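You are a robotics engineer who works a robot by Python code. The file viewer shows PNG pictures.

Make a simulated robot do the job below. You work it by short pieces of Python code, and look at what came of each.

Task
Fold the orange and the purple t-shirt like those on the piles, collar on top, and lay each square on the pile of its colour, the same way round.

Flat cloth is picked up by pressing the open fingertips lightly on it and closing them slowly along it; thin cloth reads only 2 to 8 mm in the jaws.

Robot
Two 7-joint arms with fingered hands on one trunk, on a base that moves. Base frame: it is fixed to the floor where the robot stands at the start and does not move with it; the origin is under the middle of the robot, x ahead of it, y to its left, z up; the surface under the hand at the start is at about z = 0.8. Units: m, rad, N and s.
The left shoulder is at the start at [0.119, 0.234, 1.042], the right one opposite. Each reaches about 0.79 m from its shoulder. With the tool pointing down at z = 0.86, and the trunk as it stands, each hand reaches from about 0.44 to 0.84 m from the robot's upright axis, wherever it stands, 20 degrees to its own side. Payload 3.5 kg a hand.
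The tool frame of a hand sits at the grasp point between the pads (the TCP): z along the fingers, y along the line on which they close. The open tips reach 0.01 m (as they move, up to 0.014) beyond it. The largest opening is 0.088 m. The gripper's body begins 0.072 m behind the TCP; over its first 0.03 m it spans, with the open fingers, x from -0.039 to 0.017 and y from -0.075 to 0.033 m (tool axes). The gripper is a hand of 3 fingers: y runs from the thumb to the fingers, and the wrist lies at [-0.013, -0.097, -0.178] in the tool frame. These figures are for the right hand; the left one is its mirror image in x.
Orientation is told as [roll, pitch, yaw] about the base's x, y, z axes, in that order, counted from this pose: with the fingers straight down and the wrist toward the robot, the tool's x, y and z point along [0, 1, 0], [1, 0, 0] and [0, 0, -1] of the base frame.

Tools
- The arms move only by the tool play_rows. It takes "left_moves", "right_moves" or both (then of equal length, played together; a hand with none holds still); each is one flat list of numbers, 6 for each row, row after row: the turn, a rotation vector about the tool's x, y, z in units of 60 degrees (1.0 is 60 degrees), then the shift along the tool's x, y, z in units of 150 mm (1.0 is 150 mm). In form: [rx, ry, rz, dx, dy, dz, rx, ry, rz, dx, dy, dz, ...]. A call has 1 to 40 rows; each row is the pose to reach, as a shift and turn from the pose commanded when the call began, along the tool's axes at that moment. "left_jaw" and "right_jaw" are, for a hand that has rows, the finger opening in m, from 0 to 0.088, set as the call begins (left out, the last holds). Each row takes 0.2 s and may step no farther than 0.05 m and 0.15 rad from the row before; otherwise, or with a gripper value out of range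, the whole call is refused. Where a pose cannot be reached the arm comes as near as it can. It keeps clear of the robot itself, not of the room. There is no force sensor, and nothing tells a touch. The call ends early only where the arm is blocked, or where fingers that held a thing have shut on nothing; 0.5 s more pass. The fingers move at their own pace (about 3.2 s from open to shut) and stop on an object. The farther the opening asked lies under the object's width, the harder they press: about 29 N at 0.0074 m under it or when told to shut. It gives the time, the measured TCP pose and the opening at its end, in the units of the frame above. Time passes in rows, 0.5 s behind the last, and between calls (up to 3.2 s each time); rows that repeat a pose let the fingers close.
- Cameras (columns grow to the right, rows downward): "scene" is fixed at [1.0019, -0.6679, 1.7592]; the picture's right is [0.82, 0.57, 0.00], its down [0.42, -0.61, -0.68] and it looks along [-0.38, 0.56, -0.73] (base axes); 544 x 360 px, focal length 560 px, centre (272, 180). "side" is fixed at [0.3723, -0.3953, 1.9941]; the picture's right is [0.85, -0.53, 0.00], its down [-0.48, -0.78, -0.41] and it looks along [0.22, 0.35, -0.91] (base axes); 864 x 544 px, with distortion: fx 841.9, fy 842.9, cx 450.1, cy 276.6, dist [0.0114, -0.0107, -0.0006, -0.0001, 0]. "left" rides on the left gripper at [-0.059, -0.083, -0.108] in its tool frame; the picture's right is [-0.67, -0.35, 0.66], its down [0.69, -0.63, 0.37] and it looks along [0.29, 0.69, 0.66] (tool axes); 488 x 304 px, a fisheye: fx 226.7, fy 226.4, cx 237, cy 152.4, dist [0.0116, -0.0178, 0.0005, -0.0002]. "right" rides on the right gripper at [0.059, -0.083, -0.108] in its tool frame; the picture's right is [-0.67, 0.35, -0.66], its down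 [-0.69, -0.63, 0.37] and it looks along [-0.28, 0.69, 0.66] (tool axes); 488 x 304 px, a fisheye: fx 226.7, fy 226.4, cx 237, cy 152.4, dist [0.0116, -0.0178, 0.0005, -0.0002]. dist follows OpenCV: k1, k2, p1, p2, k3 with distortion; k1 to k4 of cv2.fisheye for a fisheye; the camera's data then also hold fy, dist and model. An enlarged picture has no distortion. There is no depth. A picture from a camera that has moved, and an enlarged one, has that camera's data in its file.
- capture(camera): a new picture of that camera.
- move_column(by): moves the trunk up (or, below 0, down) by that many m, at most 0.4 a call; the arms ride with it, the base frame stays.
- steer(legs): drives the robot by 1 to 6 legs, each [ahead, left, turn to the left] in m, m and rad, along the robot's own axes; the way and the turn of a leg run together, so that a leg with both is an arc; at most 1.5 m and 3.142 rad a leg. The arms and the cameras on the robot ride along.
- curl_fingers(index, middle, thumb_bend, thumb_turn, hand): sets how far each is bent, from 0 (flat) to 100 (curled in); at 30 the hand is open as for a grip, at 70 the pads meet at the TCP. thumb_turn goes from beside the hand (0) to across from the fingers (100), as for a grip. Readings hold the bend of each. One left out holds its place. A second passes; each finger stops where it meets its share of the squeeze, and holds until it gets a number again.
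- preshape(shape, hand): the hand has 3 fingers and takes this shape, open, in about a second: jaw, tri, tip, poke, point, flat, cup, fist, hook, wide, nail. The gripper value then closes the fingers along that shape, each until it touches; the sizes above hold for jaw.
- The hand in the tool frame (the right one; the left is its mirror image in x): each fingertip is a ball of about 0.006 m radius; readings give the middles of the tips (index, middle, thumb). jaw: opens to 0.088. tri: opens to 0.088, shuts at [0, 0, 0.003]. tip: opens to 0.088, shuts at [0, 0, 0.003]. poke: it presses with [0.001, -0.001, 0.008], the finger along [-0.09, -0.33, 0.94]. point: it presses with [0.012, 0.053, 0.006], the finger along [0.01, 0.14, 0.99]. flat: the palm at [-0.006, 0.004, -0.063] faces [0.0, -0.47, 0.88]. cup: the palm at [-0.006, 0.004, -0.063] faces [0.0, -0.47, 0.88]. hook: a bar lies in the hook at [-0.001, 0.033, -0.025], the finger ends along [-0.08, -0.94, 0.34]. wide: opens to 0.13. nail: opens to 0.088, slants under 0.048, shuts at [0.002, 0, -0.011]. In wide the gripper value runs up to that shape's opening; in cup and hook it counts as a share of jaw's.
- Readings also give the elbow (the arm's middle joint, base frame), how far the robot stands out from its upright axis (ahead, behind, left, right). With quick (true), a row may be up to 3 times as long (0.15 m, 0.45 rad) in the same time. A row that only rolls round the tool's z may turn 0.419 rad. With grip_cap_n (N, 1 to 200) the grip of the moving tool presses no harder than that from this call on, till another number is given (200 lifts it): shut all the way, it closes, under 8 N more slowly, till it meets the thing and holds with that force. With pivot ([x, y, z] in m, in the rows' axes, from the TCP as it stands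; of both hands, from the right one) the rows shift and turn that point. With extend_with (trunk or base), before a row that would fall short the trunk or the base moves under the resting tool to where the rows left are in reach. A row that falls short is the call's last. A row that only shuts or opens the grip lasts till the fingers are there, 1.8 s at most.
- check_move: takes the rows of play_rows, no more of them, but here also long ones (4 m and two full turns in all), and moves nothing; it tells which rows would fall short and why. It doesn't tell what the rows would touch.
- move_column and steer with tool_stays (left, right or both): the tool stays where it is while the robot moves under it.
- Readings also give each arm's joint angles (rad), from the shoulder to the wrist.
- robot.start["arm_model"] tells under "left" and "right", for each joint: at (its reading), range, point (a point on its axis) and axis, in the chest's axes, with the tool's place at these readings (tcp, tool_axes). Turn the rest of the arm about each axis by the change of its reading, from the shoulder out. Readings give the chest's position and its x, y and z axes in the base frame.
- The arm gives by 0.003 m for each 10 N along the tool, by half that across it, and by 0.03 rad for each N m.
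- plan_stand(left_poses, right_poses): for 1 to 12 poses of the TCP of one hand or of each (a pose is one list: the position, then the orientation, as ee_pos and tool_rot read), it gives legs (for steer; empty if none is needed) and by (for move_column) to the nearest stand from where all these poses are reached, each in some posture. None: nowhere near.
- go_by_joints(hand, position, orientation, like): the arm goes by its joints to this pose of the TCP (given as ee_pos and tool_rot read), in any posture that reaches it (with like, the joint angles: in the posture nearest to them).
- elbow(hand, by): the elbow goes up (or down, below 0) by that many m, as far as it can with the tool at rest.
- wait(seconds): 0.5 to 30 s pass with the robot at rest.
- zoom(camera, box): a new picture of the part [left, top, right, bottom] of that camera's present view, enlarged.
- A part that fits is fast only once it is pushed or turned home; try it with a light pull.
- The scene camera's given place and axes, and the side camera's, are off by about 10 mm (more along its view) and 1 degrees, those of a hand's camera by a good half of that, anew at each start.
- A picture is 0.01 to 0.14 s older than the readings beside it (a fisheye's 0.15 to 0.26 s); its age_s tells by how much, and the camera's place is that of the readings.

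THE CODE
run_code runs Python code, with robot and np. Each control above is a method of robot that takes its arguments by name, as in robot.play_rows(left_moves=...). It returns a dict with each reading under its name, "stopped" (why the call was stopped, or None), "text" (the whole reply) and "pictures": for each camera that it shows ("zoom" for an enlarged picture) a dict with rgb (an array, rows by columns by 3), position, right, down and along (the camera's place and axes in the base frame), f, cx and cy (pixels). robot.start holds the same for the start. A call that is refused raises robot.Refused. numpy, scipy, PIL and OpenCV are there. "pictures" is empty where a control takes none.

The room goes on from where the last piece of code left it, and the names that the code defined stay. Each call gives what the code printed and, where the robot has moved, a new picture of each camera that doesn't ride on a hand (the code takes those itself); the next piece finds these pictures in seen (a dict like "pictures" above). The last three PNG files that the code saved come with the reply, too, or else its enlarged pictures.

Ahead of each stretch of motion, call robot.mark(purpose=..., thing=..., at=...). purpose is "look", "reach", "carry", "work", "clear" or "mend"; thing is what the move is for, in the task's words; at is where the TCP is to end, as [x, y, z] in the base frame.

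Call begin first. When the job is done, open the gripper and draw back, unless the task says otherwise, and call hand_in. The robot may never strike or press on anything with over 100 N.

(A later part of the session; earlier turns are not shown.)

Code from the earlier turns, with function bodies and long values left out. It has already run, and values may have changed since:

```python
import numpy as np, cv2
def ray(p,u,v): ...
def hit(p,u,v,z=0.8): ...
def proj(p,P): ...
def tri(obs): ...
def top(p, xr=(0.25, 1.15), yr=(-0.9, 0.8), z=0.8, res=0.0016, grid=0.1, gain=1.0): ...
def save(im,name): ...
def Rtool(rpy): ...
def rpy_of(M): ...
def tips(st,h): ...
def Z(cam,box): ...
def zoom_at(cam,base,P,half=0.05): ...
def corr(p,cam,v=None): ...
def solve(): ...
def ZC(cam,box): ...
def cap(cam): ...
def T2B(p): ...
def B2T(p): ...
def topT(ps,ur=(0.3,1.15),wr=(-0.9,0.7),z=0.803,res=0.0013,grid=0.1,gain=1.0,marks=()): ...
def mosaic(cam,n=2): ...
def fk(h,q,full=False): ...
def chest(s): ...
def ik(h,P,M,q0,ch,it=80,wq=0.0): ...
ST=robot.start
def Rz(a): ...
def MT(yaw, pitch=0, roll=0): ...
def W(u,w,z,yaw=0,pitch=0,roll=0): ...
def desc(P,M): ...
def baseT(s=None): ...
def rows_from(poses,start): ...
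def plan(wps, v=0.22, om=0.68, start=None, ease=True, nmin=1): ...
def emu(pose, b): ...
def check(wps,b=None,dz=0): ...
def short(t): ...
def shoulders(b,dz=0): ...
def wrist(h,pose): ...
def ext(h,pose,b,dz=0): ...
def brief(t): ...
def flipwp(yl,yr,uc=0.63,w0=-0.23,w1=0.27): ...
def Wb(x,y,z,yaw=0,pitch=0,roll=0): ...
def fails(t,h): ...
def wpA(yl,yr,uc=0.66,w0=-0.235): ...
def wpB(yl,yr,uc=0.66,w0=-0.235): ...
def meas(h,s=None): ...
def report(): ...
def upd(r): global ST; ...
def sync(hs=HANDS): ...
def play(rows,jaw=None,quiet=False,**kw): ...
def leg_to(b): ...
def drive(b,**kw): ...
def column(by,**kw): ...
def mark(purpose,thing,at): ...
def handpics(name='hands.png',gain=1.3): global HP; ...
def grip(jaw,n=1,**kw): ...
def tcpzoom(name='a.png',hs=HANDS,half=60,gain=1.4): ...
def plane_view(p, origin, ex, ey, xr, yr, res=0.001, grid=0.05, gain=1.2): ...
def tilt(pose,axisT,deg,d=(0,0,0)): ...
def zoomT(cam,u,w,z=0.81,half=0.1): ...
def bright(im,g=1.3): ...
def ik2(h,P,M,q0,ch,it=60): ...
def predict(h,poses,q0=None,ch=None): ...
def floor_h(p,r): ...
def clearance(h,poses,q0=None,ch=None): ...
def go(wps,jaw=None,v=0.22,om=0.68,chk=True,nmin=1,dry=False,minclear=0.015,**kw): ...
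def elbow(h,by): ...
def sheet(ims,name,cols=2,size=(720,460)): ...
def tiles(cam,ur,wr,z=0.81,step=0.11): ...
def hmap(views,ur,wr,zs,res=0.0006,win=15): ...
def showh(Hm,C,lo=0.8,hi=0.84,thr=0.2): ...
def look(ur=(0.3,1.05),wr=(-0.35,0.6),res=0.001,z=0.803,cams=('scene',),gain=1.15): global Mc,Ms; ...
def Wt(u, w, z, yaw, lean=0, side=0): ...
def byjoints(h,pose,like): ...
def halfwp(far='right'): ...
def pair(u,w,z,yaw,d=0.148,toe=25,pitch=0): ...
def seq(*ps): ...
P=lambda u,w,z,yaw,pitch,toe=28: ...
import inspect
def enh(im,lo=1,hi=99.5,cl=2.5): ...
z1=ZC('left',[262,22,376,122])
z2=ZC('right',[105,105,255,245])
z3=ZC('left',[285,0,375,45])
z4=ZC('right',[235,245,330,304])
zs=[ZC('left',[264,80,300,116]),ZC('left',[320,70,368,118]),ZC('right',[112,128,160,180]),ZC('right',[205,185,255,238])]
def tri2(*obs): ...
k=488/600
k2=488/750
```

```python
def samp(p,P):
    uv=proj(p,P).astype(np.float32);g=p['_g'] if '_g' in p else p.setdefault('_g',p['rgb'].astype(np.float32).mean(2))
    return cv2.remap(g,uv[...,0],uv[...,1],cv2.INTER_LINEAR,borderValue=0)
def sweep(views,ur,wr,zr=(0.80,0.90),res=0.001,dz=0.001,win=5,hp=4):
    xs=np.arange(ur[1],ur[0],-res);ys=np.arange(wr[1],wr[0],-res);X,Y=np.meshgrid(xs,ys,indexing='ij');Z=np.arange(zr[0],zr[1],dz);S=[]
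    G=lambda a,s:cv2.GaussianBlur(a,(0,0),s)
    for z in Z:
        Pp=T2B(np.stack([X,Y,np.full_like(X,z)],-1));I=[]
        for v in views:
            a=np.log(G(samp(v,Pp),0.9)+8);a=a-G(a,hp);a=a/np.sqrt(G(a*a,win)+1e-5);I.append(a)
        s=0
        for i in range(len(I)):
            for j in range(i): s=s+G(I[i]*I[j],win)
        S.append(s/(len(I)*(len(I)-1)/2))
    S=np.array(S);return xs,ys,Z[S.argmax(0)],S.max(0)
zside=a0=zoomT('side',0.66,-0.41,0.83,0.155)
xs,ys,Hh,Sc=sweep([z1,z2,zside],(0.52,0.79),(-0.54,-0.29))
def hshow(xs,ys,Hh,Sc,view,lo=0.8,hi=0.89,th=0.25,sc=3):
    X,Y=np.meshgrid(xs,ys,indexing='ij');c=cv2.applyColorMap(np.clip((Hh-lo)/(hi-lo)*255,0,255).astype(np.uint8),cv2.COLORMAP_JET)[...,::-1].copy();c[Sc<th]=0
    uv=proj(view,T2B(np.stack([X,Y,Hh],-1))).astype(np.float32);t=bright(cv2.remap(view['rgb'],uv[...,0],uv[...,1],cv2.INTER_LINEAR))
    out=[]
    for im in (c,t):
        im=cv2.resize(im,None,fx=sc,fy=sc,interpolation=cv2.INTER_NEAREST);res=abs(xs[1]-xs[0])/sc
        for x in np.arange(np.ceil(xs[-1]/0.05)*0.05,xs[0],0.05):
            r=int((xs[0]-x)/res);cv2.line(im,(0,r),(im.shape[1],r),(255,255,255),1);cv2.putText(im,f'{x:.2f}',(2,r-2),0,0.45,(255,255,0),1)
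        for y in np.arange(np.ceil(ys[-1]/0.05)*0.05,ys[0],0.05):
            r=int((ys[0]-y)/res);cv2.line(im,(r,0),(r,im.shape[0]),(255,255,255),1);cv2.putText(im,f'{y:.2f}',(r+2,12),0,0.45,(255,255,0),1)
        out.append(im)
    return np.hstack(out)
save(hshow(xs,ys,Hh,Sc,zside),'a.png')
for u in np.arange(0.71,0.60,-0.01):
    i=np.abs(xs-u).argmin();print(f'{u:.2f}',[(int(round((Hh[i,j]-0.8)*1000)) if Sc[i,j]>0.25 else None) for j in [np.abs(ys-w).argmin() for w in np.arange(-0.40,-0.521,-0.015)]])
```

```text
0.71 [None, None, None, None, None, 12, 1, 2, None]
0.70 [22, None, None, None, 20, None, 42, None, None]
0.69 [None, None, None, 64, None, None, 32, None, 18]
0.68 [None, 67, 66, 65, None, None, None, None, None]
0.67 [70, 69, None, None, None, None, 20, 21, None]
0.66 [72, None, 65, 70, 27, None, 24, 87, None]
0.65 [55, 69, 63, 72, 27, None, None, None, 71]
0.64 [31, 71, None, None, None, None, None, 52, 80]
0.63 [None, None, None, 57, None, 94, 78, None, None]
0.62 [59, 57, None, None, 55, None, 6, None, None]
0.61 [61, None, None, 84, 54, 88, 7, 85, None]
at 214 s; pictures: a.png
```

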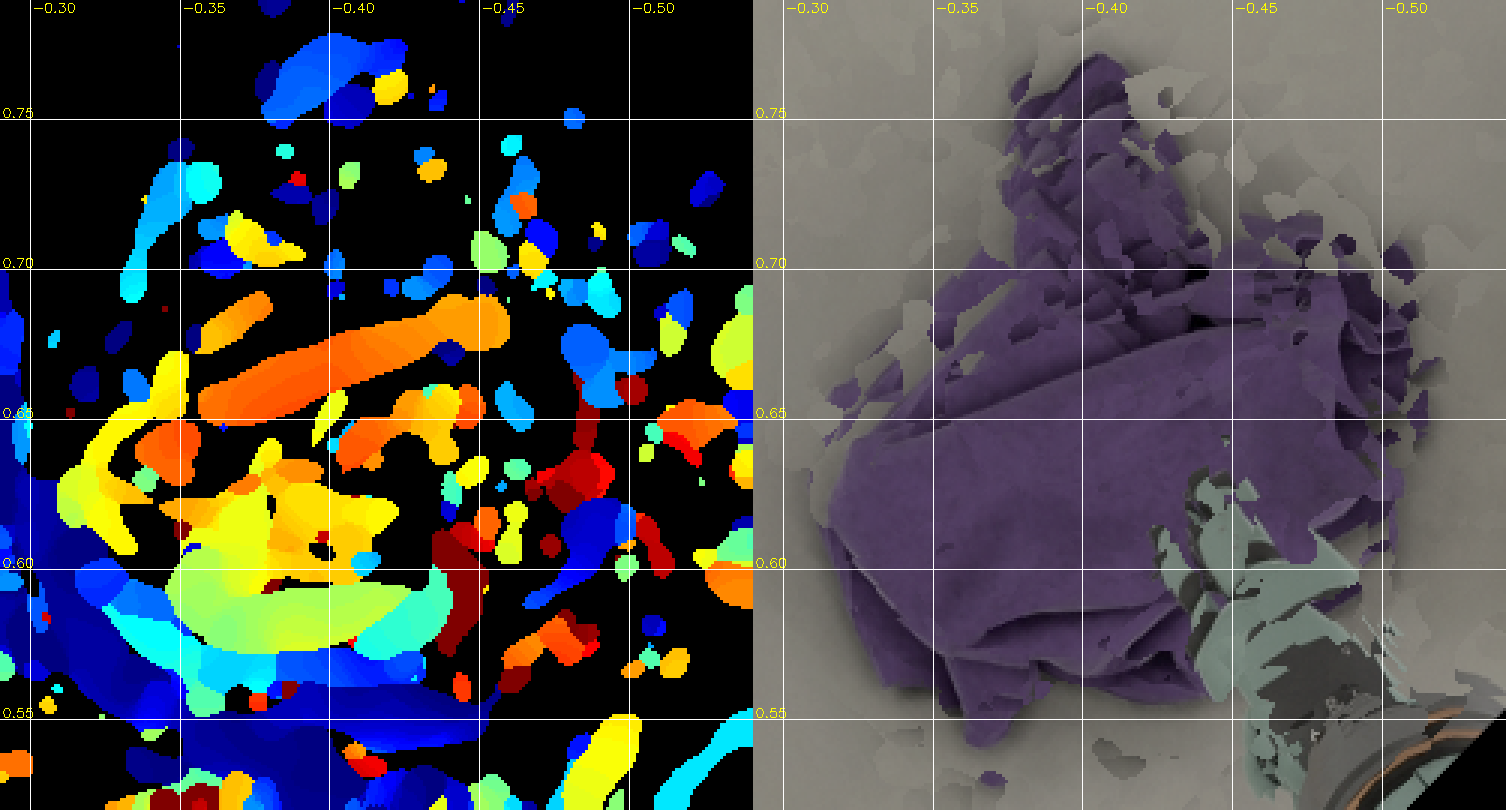

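```python
wp={'right':[W(0.665,-0.466,0.92,12,4),W(0.673,-0.466,0.88,10,0),W(0.673,-0.466,0.857,10,0)]}
if go(wp,jaw={'right':0.031},v=[0.16,0.1,0.05],dry=True):
    mark('reach','purple t-shirt',[0.673,-0.466,0.85])
    go(wp,jaw={'right':0.031},v=[0.16,0.1,0.05])
    y1=ZC('left',[262,22,376,122]);y2=ZC('right',[170,110,330,270])
    sheet([enh(y1['rgb'],cl=1.5),enh(y2['rgb'],cl=1.5)],'a.png',2,(750,750))
```

```text
right rows 11 clear (0.11, 'arm', 10) end q [ 1.36  1.   -0.85  1.73  1.42 -1.54  1.26] elbow [ 0.39 -0.71  0.99] ikerr 0.0001
dry ok
t 216.6 stopped None base [ 0.041 -0.295 -0.539] trunk [-0.122, 0.333]
left [0.5302, -0.1278, 0.9601, -39.0, 10.2, 0.2] err [ 0.2 -0.7  0.1] grip 0.031 bend [56.0, 56.0, 55.0, 100.0] q [0.991, 0.836, -0.007, 2.285, 1.904, -2.138, 1.105]
right [0.6733, -0.4664, 0.8562, 10.0, 0.1, 0.2] err [ 0.3 -0.4 -0.8] grip 0.0314 bend [56.0, 56.0, 55.0, 100.0] q [1.368, 1.019, -0.859, 1.752, 1.419, -1.539, 1.272]
at 217 s; pictures: scene, side, a.png
```

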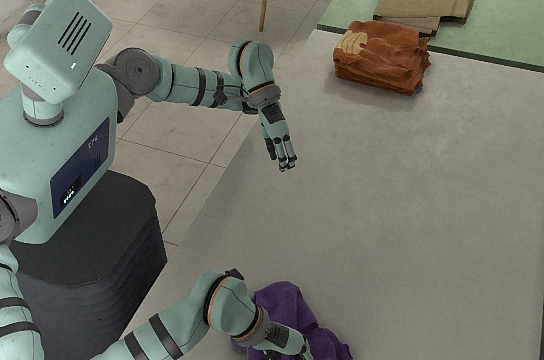

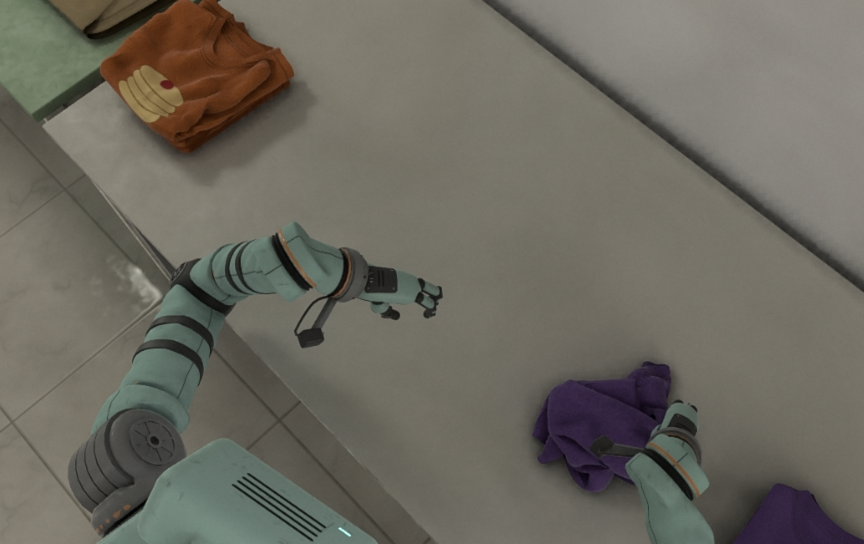

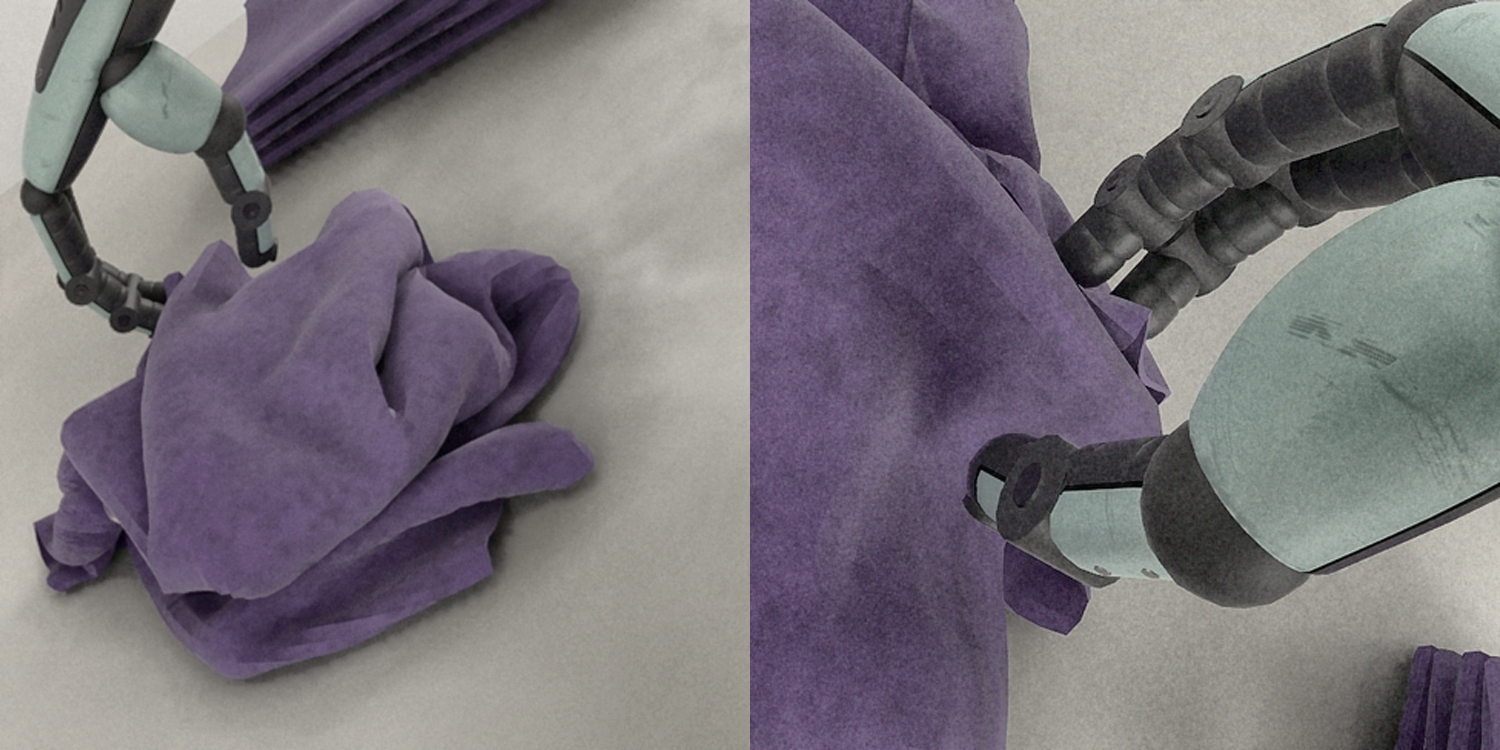

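```python
go({'right':[W(0.673,-0.466,0.849,10,0)]},v=0.04)
grip({'right':0.0})
print(ST['right_fingertips'])
y1=ZC('left',[262,22,376,122]);y2=ZC('right',[170,110,330,270])
sheet([enh(y1['rgb'],cl=1.5),enh(y2['rgb'],cl=1.5)],'a.png',2,(750,750))
```

```text
t 217.3 stopped None base [ 0.041 -0.295 -0.539] trunk [-0.122, 0.333]
left [0.5302, -0.1278, 0.96, -39.0, 10.2, 0.2] err [ 0.2 -0.7  0. ] grip 0.031 bend [56.0, 56.0, 55.0, 100.0] q [0.991, 0.836, -0.007, 2.285, 1.904, -2.138, 1.105]
right [0.6734, -0.4661, 0.8486, 10.0, 0.1, 0.2] err [ 0.4 -0.1 -0.4] grip 0.0314 bend [56.0, 56.0, 55.0, 100.0] q [1.354, 1.014, -0.862, 1.751, 1.4, -1.525, 1.271]
t 219.8 stopped None base [ 0.041 -0.295 -0.539] trunk [-0.122, 0.333]
left [0.5301, -0.1278, 0.9601, -39.0, 10.2, 0.2] err [ 0.1 -0.6  0.1] grip 0.031 bend [56.0, 56.0, 55.0, 100.0] q [0.991, 0.836, -0.007, 2.285, 1.904, -2.138, 1.105]
right [0.6733, -0.466, 0.8488, 10.0, 0.2, 0.2] err [ 0.3 -0.  -0.2] grip 0.0 bend [70.0, 71.0, 68.0, 100.0] q [1.354, 1.014, -0.862, 1.751, 1.4, -1.525, 1.271]
[[0.0048, 0.0029, 0.0039], [-0.0099, 0.0009, 0.005], [-0.0004, -0.011, 0.0027]]
at 220 s; pictures: scene, side, a.png
```

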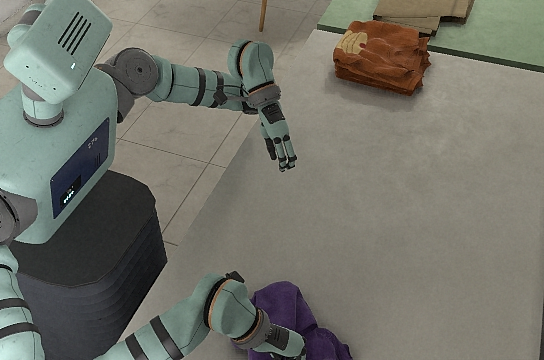

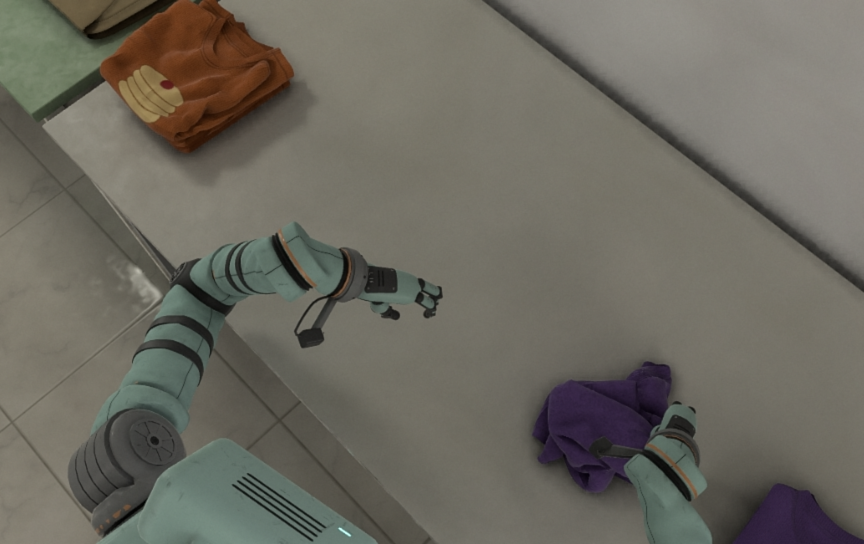

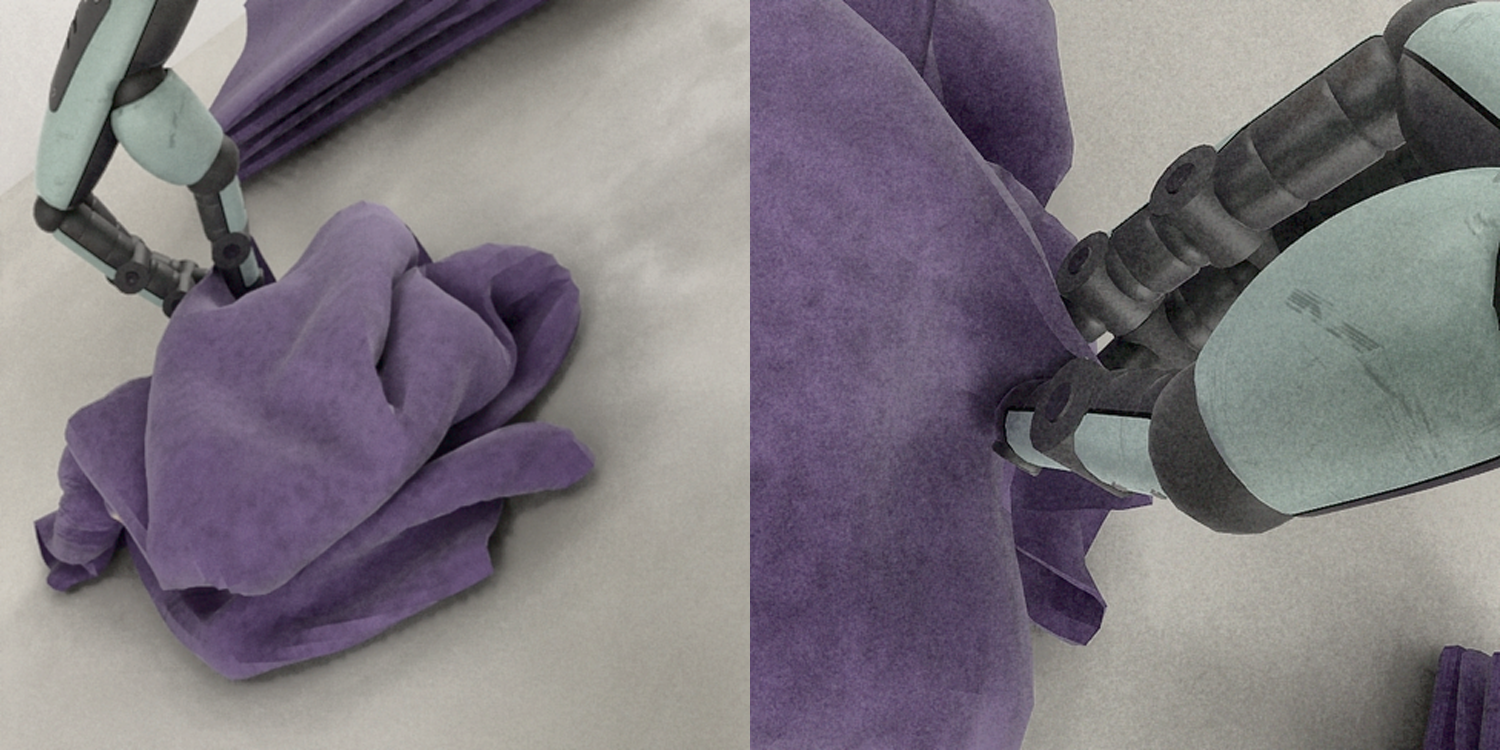

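```python
wp={'right':[W(0.67,-0.455,0.93,12,3),W(0.65,-0.39,1.12,18,20)]}
mark('work','purple t-shirt',[0.65,-0.39,1.12])
if go(wp,v=[0.12,0.2]):
    handpics()
    y1=ZC('left',[200,0,400,150]);y2=ZC('right',[170,110,330,270])
    sheet([enh(y1['rgb'],cl=1.5),enh(y2['rgb'],cl=1.5)],'a.png',2,(750,750))
```

```text
t 222.3 stopped None base [ 0.041 -0.295 -0.539] trunk [-0.122, 0.333]
left [0.5302, -0.1275, 0.9599, -39.0, 10.2, 0.2] err [ 0.2 -0.4 -0.1] grip 0.031 bend [56.0, 56.0, 55.0, 100.0] q [0.991, 0.834, -0.007, 2.285, 1.902, -2.138, 1.105]
right [0.6501, -0.3904, 1.1206, 17.9, 19.8, 0.3] err [ 0.1 -0.4  0.6] grip 0.0 bend [69.0, 71.0, 68.0, 100.0] q [1.84, 1.011, -0.738, 1.777, 1.639, -1.737, 1.349]
at 223 s; pictures: scene, side, hands.png, a.png
```

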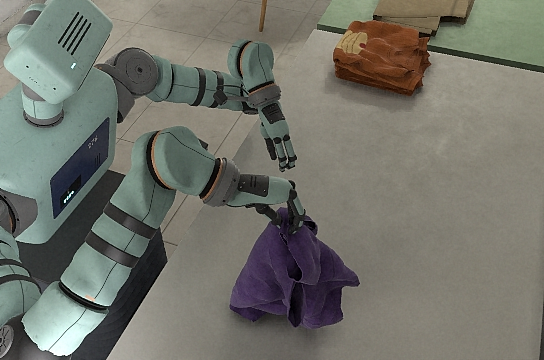

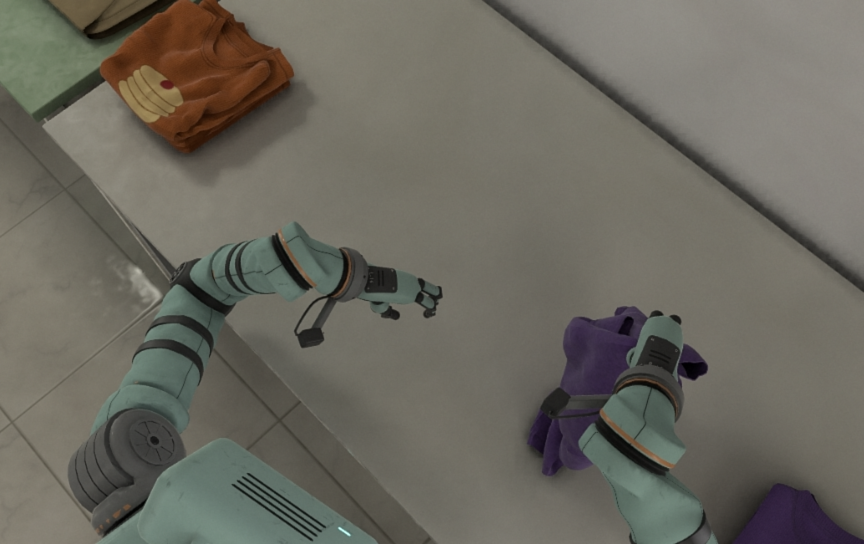

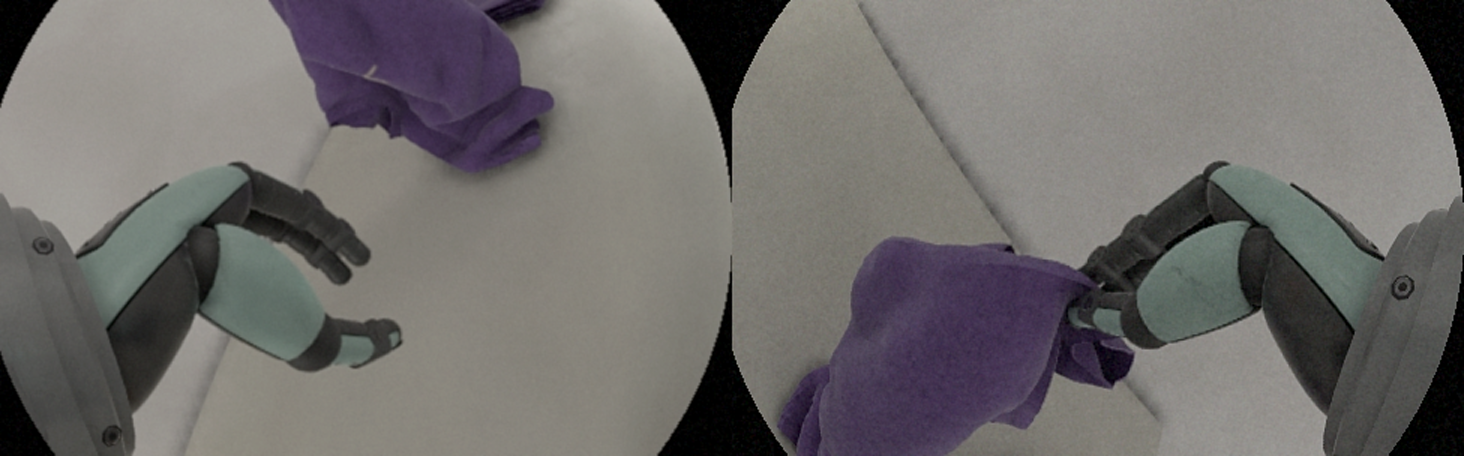

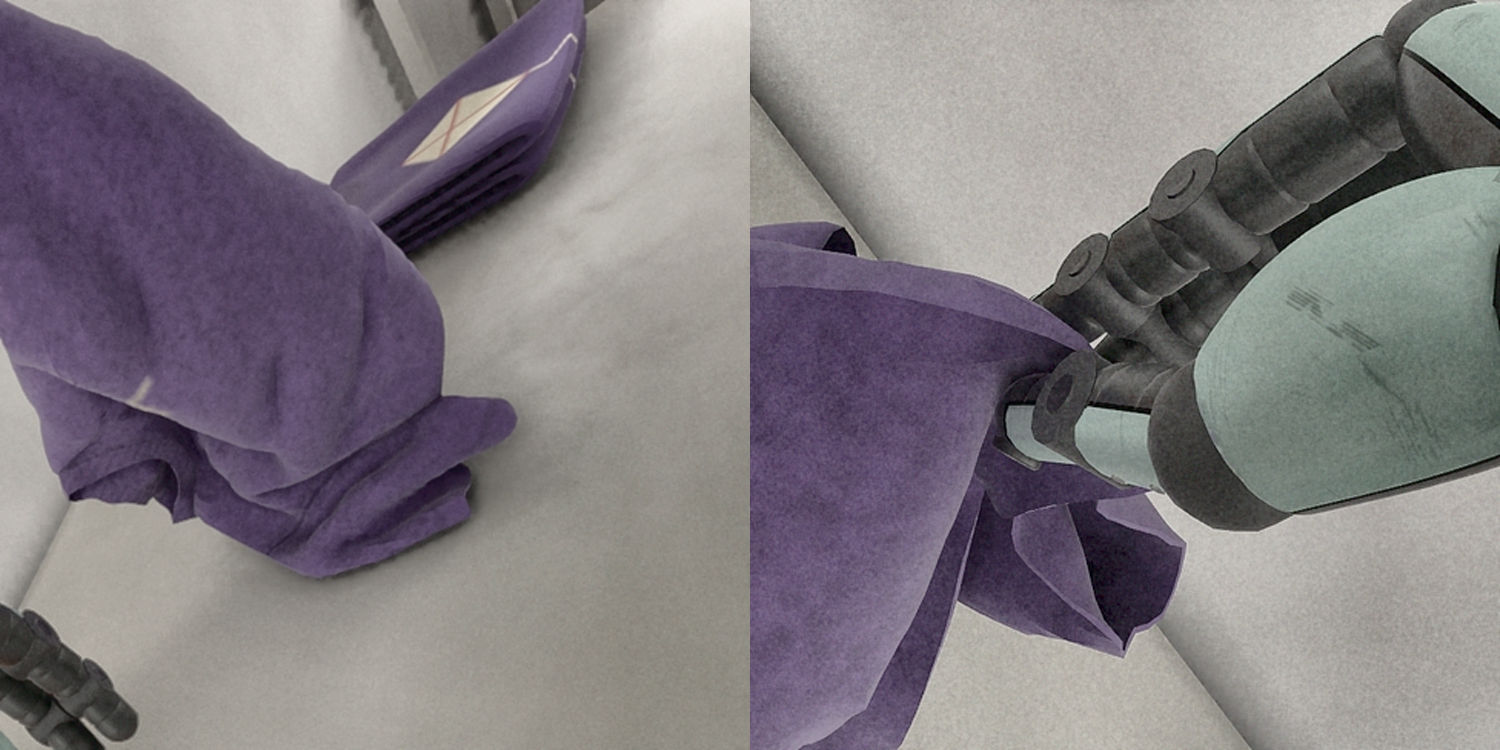

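```python
b=ZC('scene',[215,195,375,340]);b2=ZC('scene',[255,195,335,275]);a=ZC('side',[520,290,730,490]);y2=ZC('right',[20,130,290,304])
sheet([enh(x['rgb'],cl=1.8) for x in (b,b2,a,y2)],'a.png',2,(800,600))
```

```text
at 223 s; pictures: a.png
```

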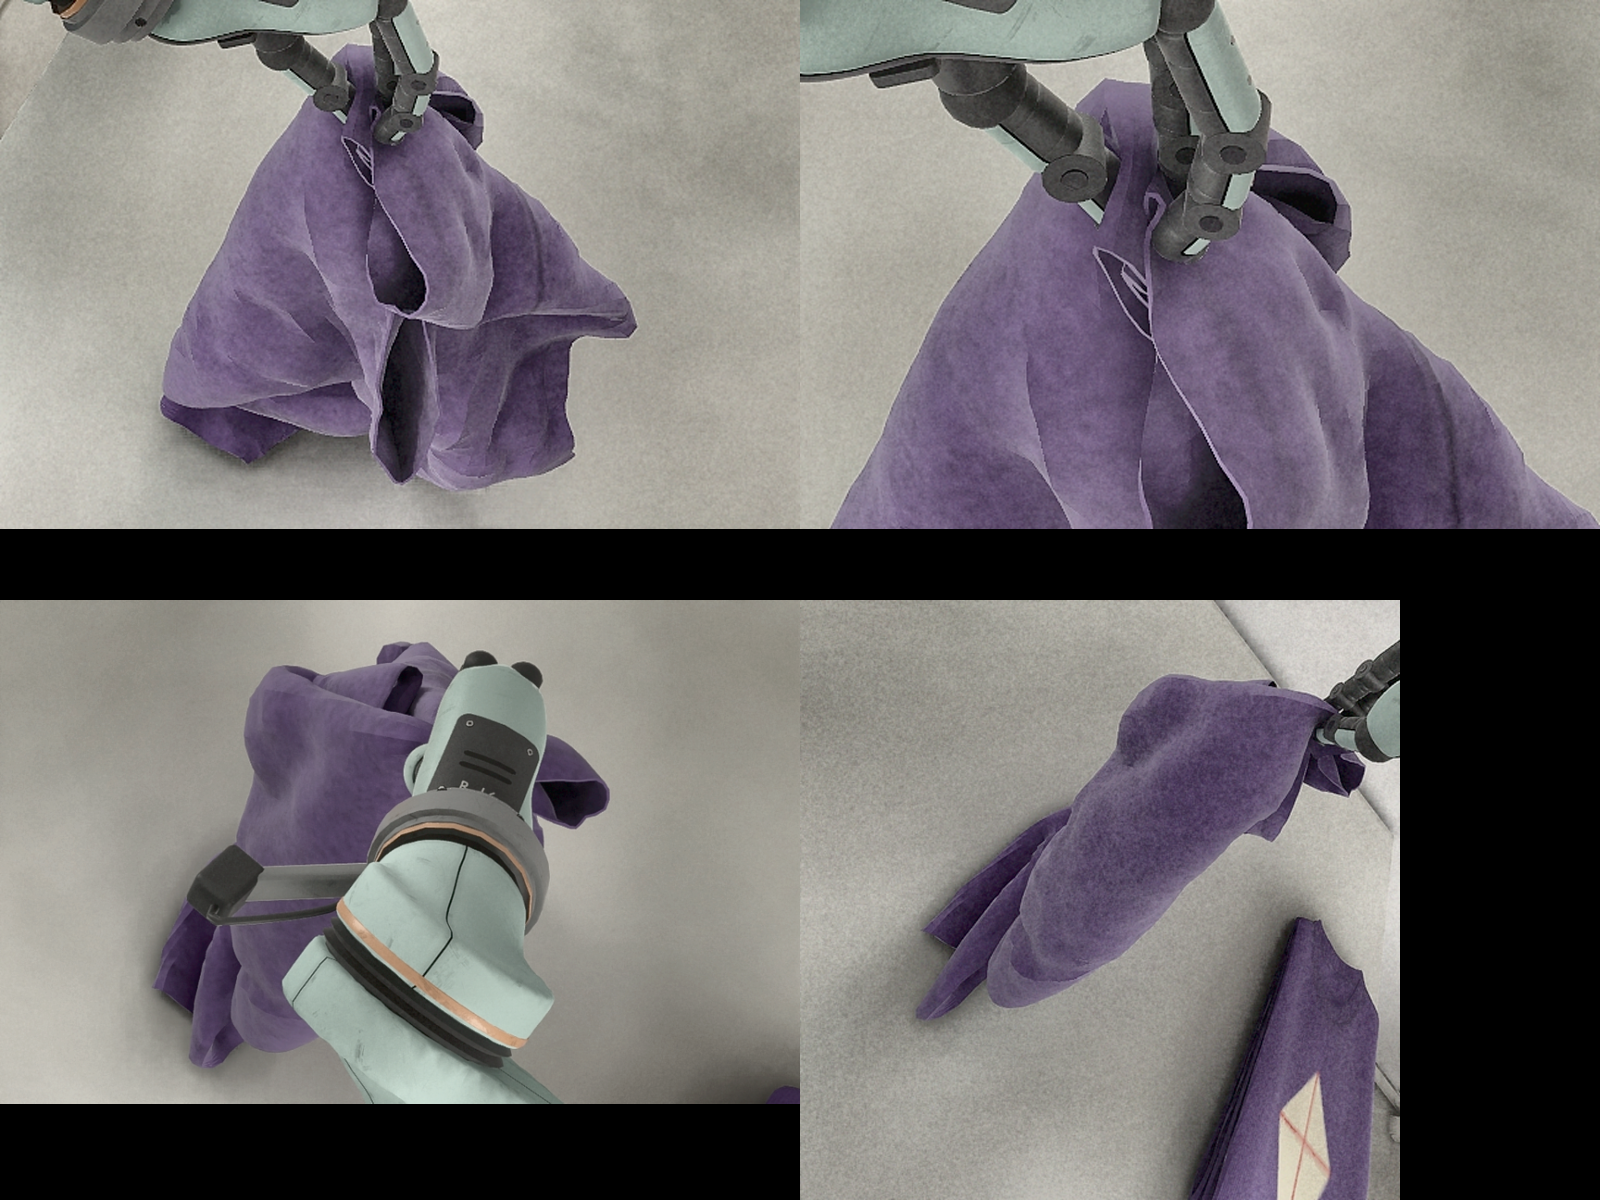

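```python
y1=ZC('left',[285,45,380,125]);y2=ZC('right',[20,232,100,304]);a=ZC('side',[520,405,610,485]);y3=ZC('left',[205,30,300,110])
sheet([enh(x['rgb'],cl=2.5) for x in (y1,y2,a,y3)],'a.png',2,(720,640))
```

```text
at 223 s; pictures: a.png
```

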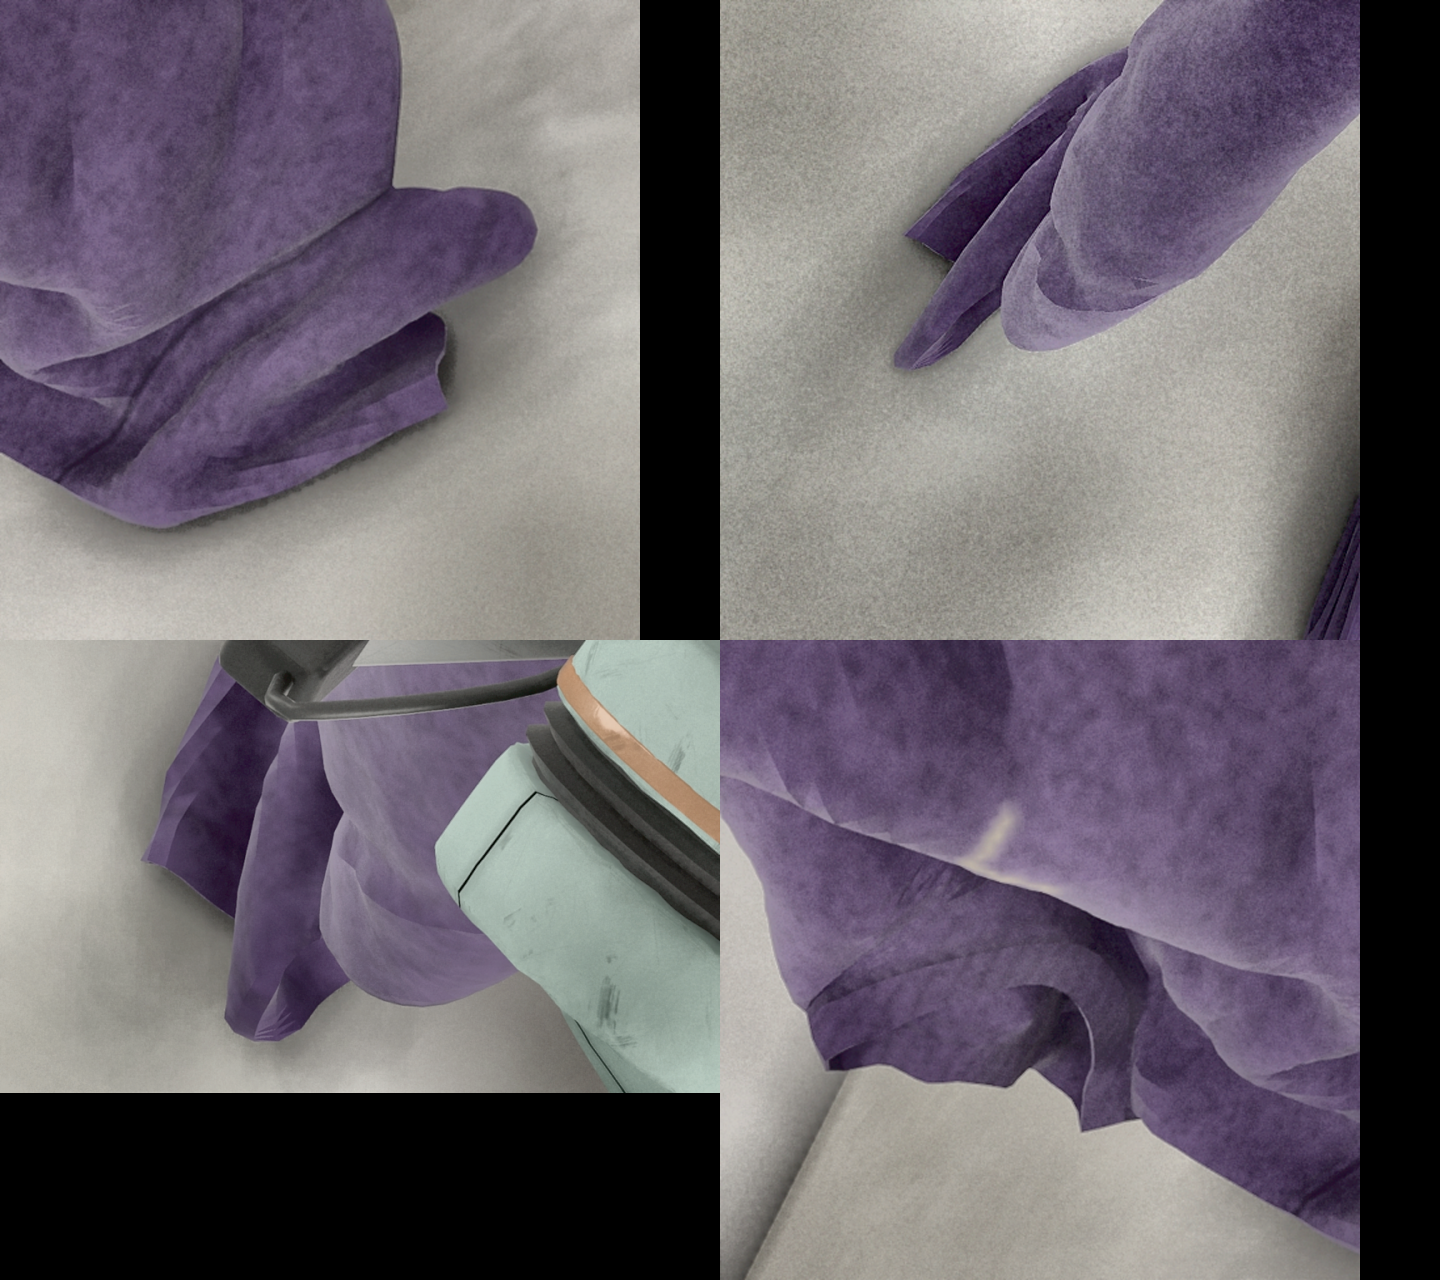

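```python
def rayT(p,x,y):
    d=p['along']+p['right']*(x-p['cx'])/p['f']+p['down']*(y-p['cy'])/p.get('fy',p['f']);d/=np.linalg.norm(d)
    return B2T(p['position']),B2T(d)
def atz(p,x,y,z):
    o,d=rayT(p,x,y);return o+d*(z-o[2])/d[2]
def epi(ims,views,pts,cols=((255,255,0),(0,255,255),(255,80,80),(80,255,80))):
    for im,v in zip(ims,views):
        for k,ps in enumerate(pts):
            for q,lab in ps:
                uv=proj(v,T2B(np.array(q)))*im.shape[1]/v['rgb'].shape[1]
                if np.all(np.abs(uv)<5000):
                    cv2.circle(im,(int(uv[0]),int(uv[1])),3,cols[k%4],-1)
                    if lab: cv2.putText(im,lab,(int(uv[0])+4,int(uv[1])-3),0,0.4,cols[k%4],1)
k=488/640
feat=[(y1,62*k,480*k),(y1,160*k,525*k),(y3,(1082-720)*k,(1131-640)*k),(y3,(829-720)*k,(1070-640)*k)]
pts=[[(atz(p,x,y,z),f'{z:.2f}') for z in zz] for (p,x,y),zz in zip(feat,[np.arange(0.80,0.89,0.02),np.arange(0.80,0.85,0.02),np.arange(0.82,0.93,0.02),np.arange(0.84,0.97,0.02)])]
for ps in pts: print([q.round(3).tolist() for q,_ in ps])
r2=ZC('right',[30,150,190,290]);a=ZC('side',[515,295,715,485]);b=ZC('scene',[215,215,375,345])
ims=[cv2.resize(enh(v['rgb']),None,fx=s,fy=s) for v,s in ((r2,1.5),(a,1.3),(b,1.45))];epi(ims,(r2,a,b),pts)
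sheet(ims,'a.png',2,(800,720))
```

```text
[[0.684, -0.345, 0.8], [0.662, -0.327, 0.82], [0.641, -0.308, 0.84], [0.62, -0.29, 0.86], [0.598, -0.271, 0.88]]
[[0.632, -0.316, 0.8], [0.615, -0.3, 0.82], [0.598, -0.284, 0.84]]
[[0.785, -0.388, 0.82], [0.753, -0.364, 0.84], [0.721, -0.34, 0.86], [0.689, -0.316, 0.88], [0.657, -0.293, 0.9], [0.625, -0.269, 0.92]]
[[0.995, -0.469, 0.84], [0.941, -0.435, 0.86], [0.886, -0.401, 0.88], [0.831, -0.367, 0.9], [0.776, -0.333, 0.92], [0.721, -0.3, 0.94], [0.666, -0.266, 0.96]]
at 223 s; pictures: a.png
```

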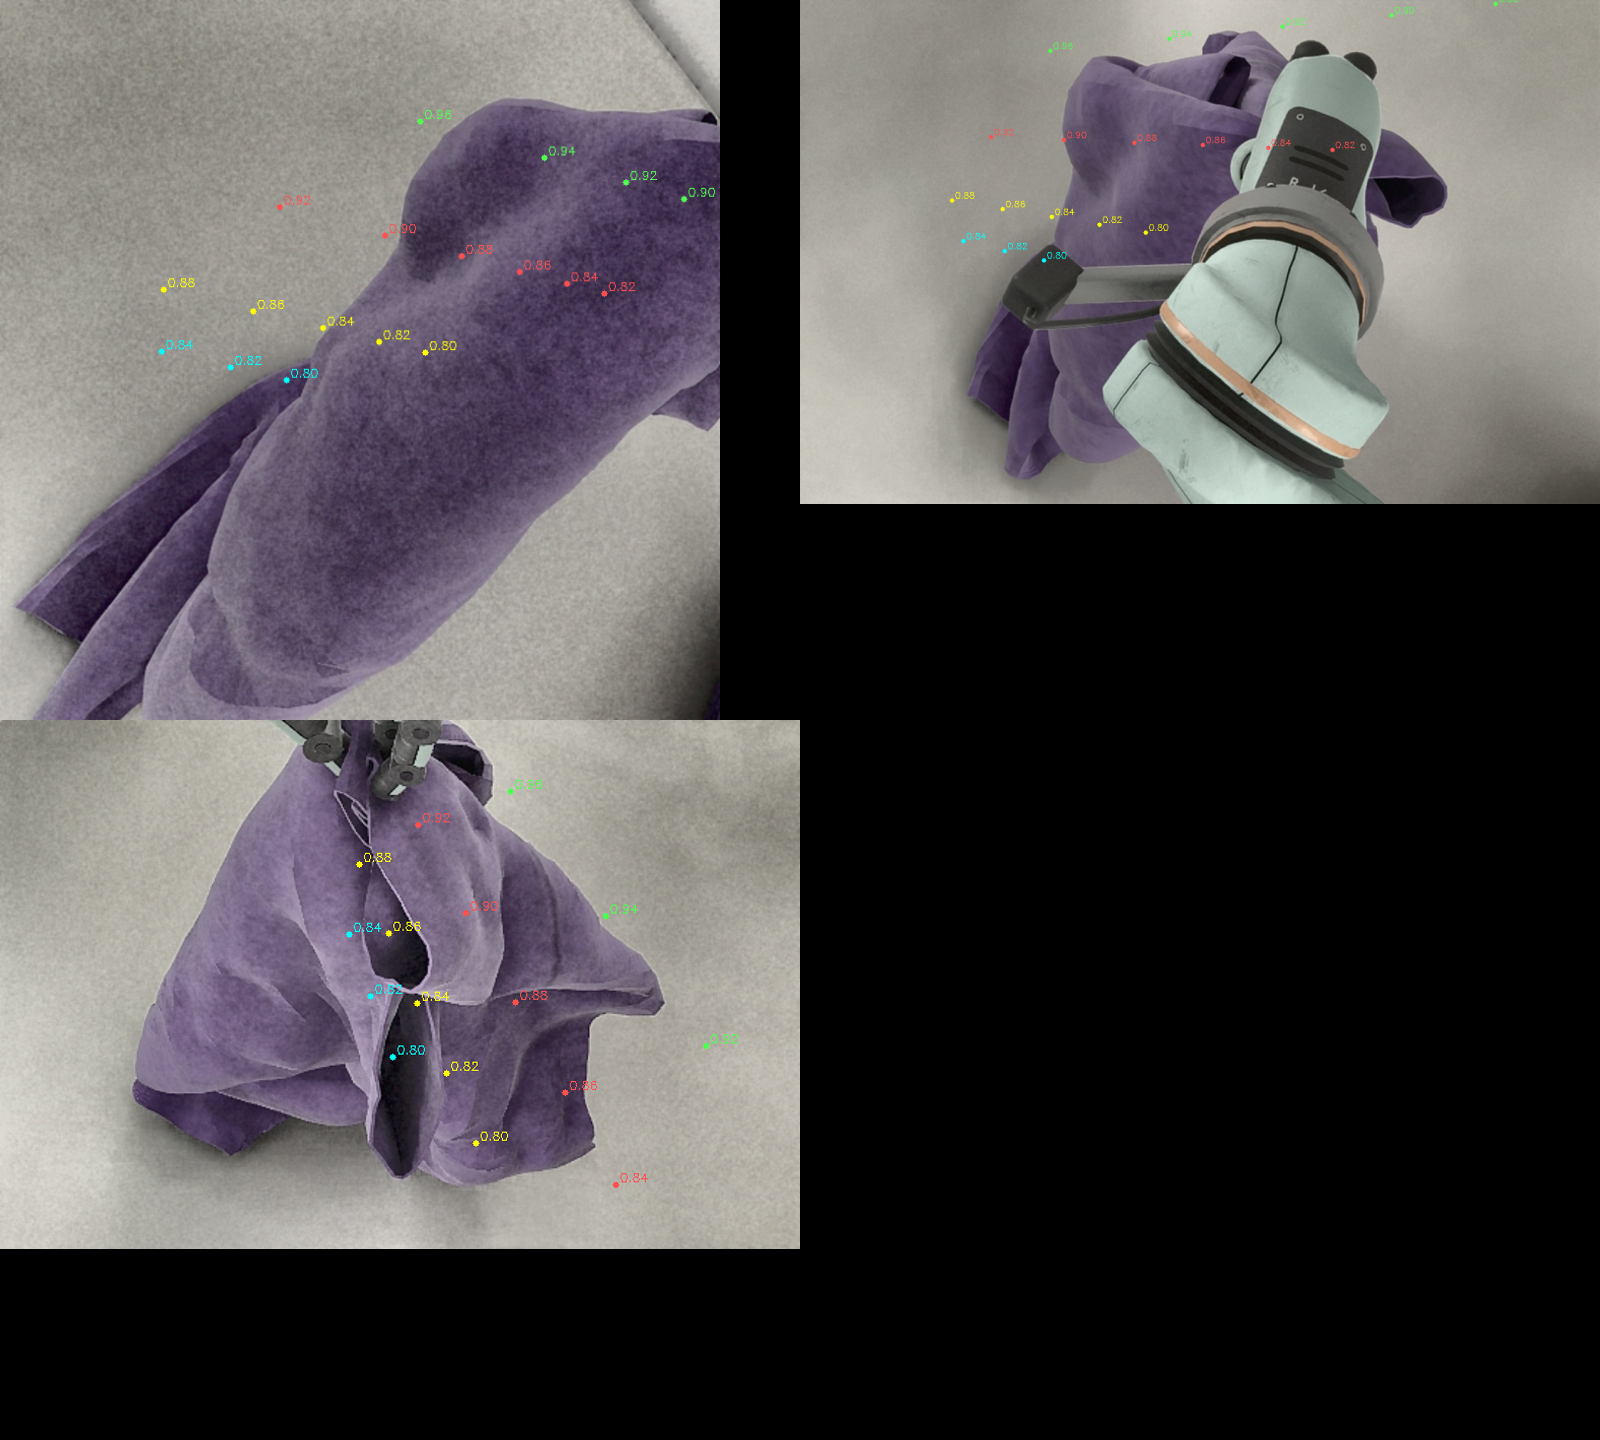

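```python
pz=ZC('right',[150,235,260,304])
wpR=[W(0.645,-0.385,1.22,35,24),W(0.63,-0.37,1.30,75,28)]
wpL=[Wt(0.55,-0.12,1.0,-25,5,-25),Wt(0.57,-0.11,1.04,-10,0,-55)]
go({'left':wpL,'right':wpR},dry=True)
hp=ZC('right',[60,200,300,304])
save(np.hstack([topT([hp,pz],(0.46,0.84),(-0.86,-0.54),z=0.838,res=0.0006,grid=0.05,gain=1.5),topT(ZC('left',[285,0,385,50]),(0.46,0.84),(-0.86,-0.54),z=0.838,res=0.0006,grid=0.05,gain=1.5),topT(ZC('side',[720,460,864,544]),(0.46,0.84),(-0.86,-0.54),z=0.838,res=0.0006,grid=0.05,gain=1.5)]),'a.png')
```

```text
left rows 10 clear (0.012, 'arm', 9) end q [ 0.92  0.71  0.3   2.05  1.91 -1.84  1.51] elbow [0.35 0.11 0.87] ikerr 0.0002
right rows 10 clear (0.253, 'arm', 0) end q [ 2.19  0.71 -0.37  0.7   2.4  -1.97  0.15] elbow [ 0.42 -0.58  1.19] ikerr 0.0001
NOT MOVED
at 223 s; pictures: scene, side, a.png
```

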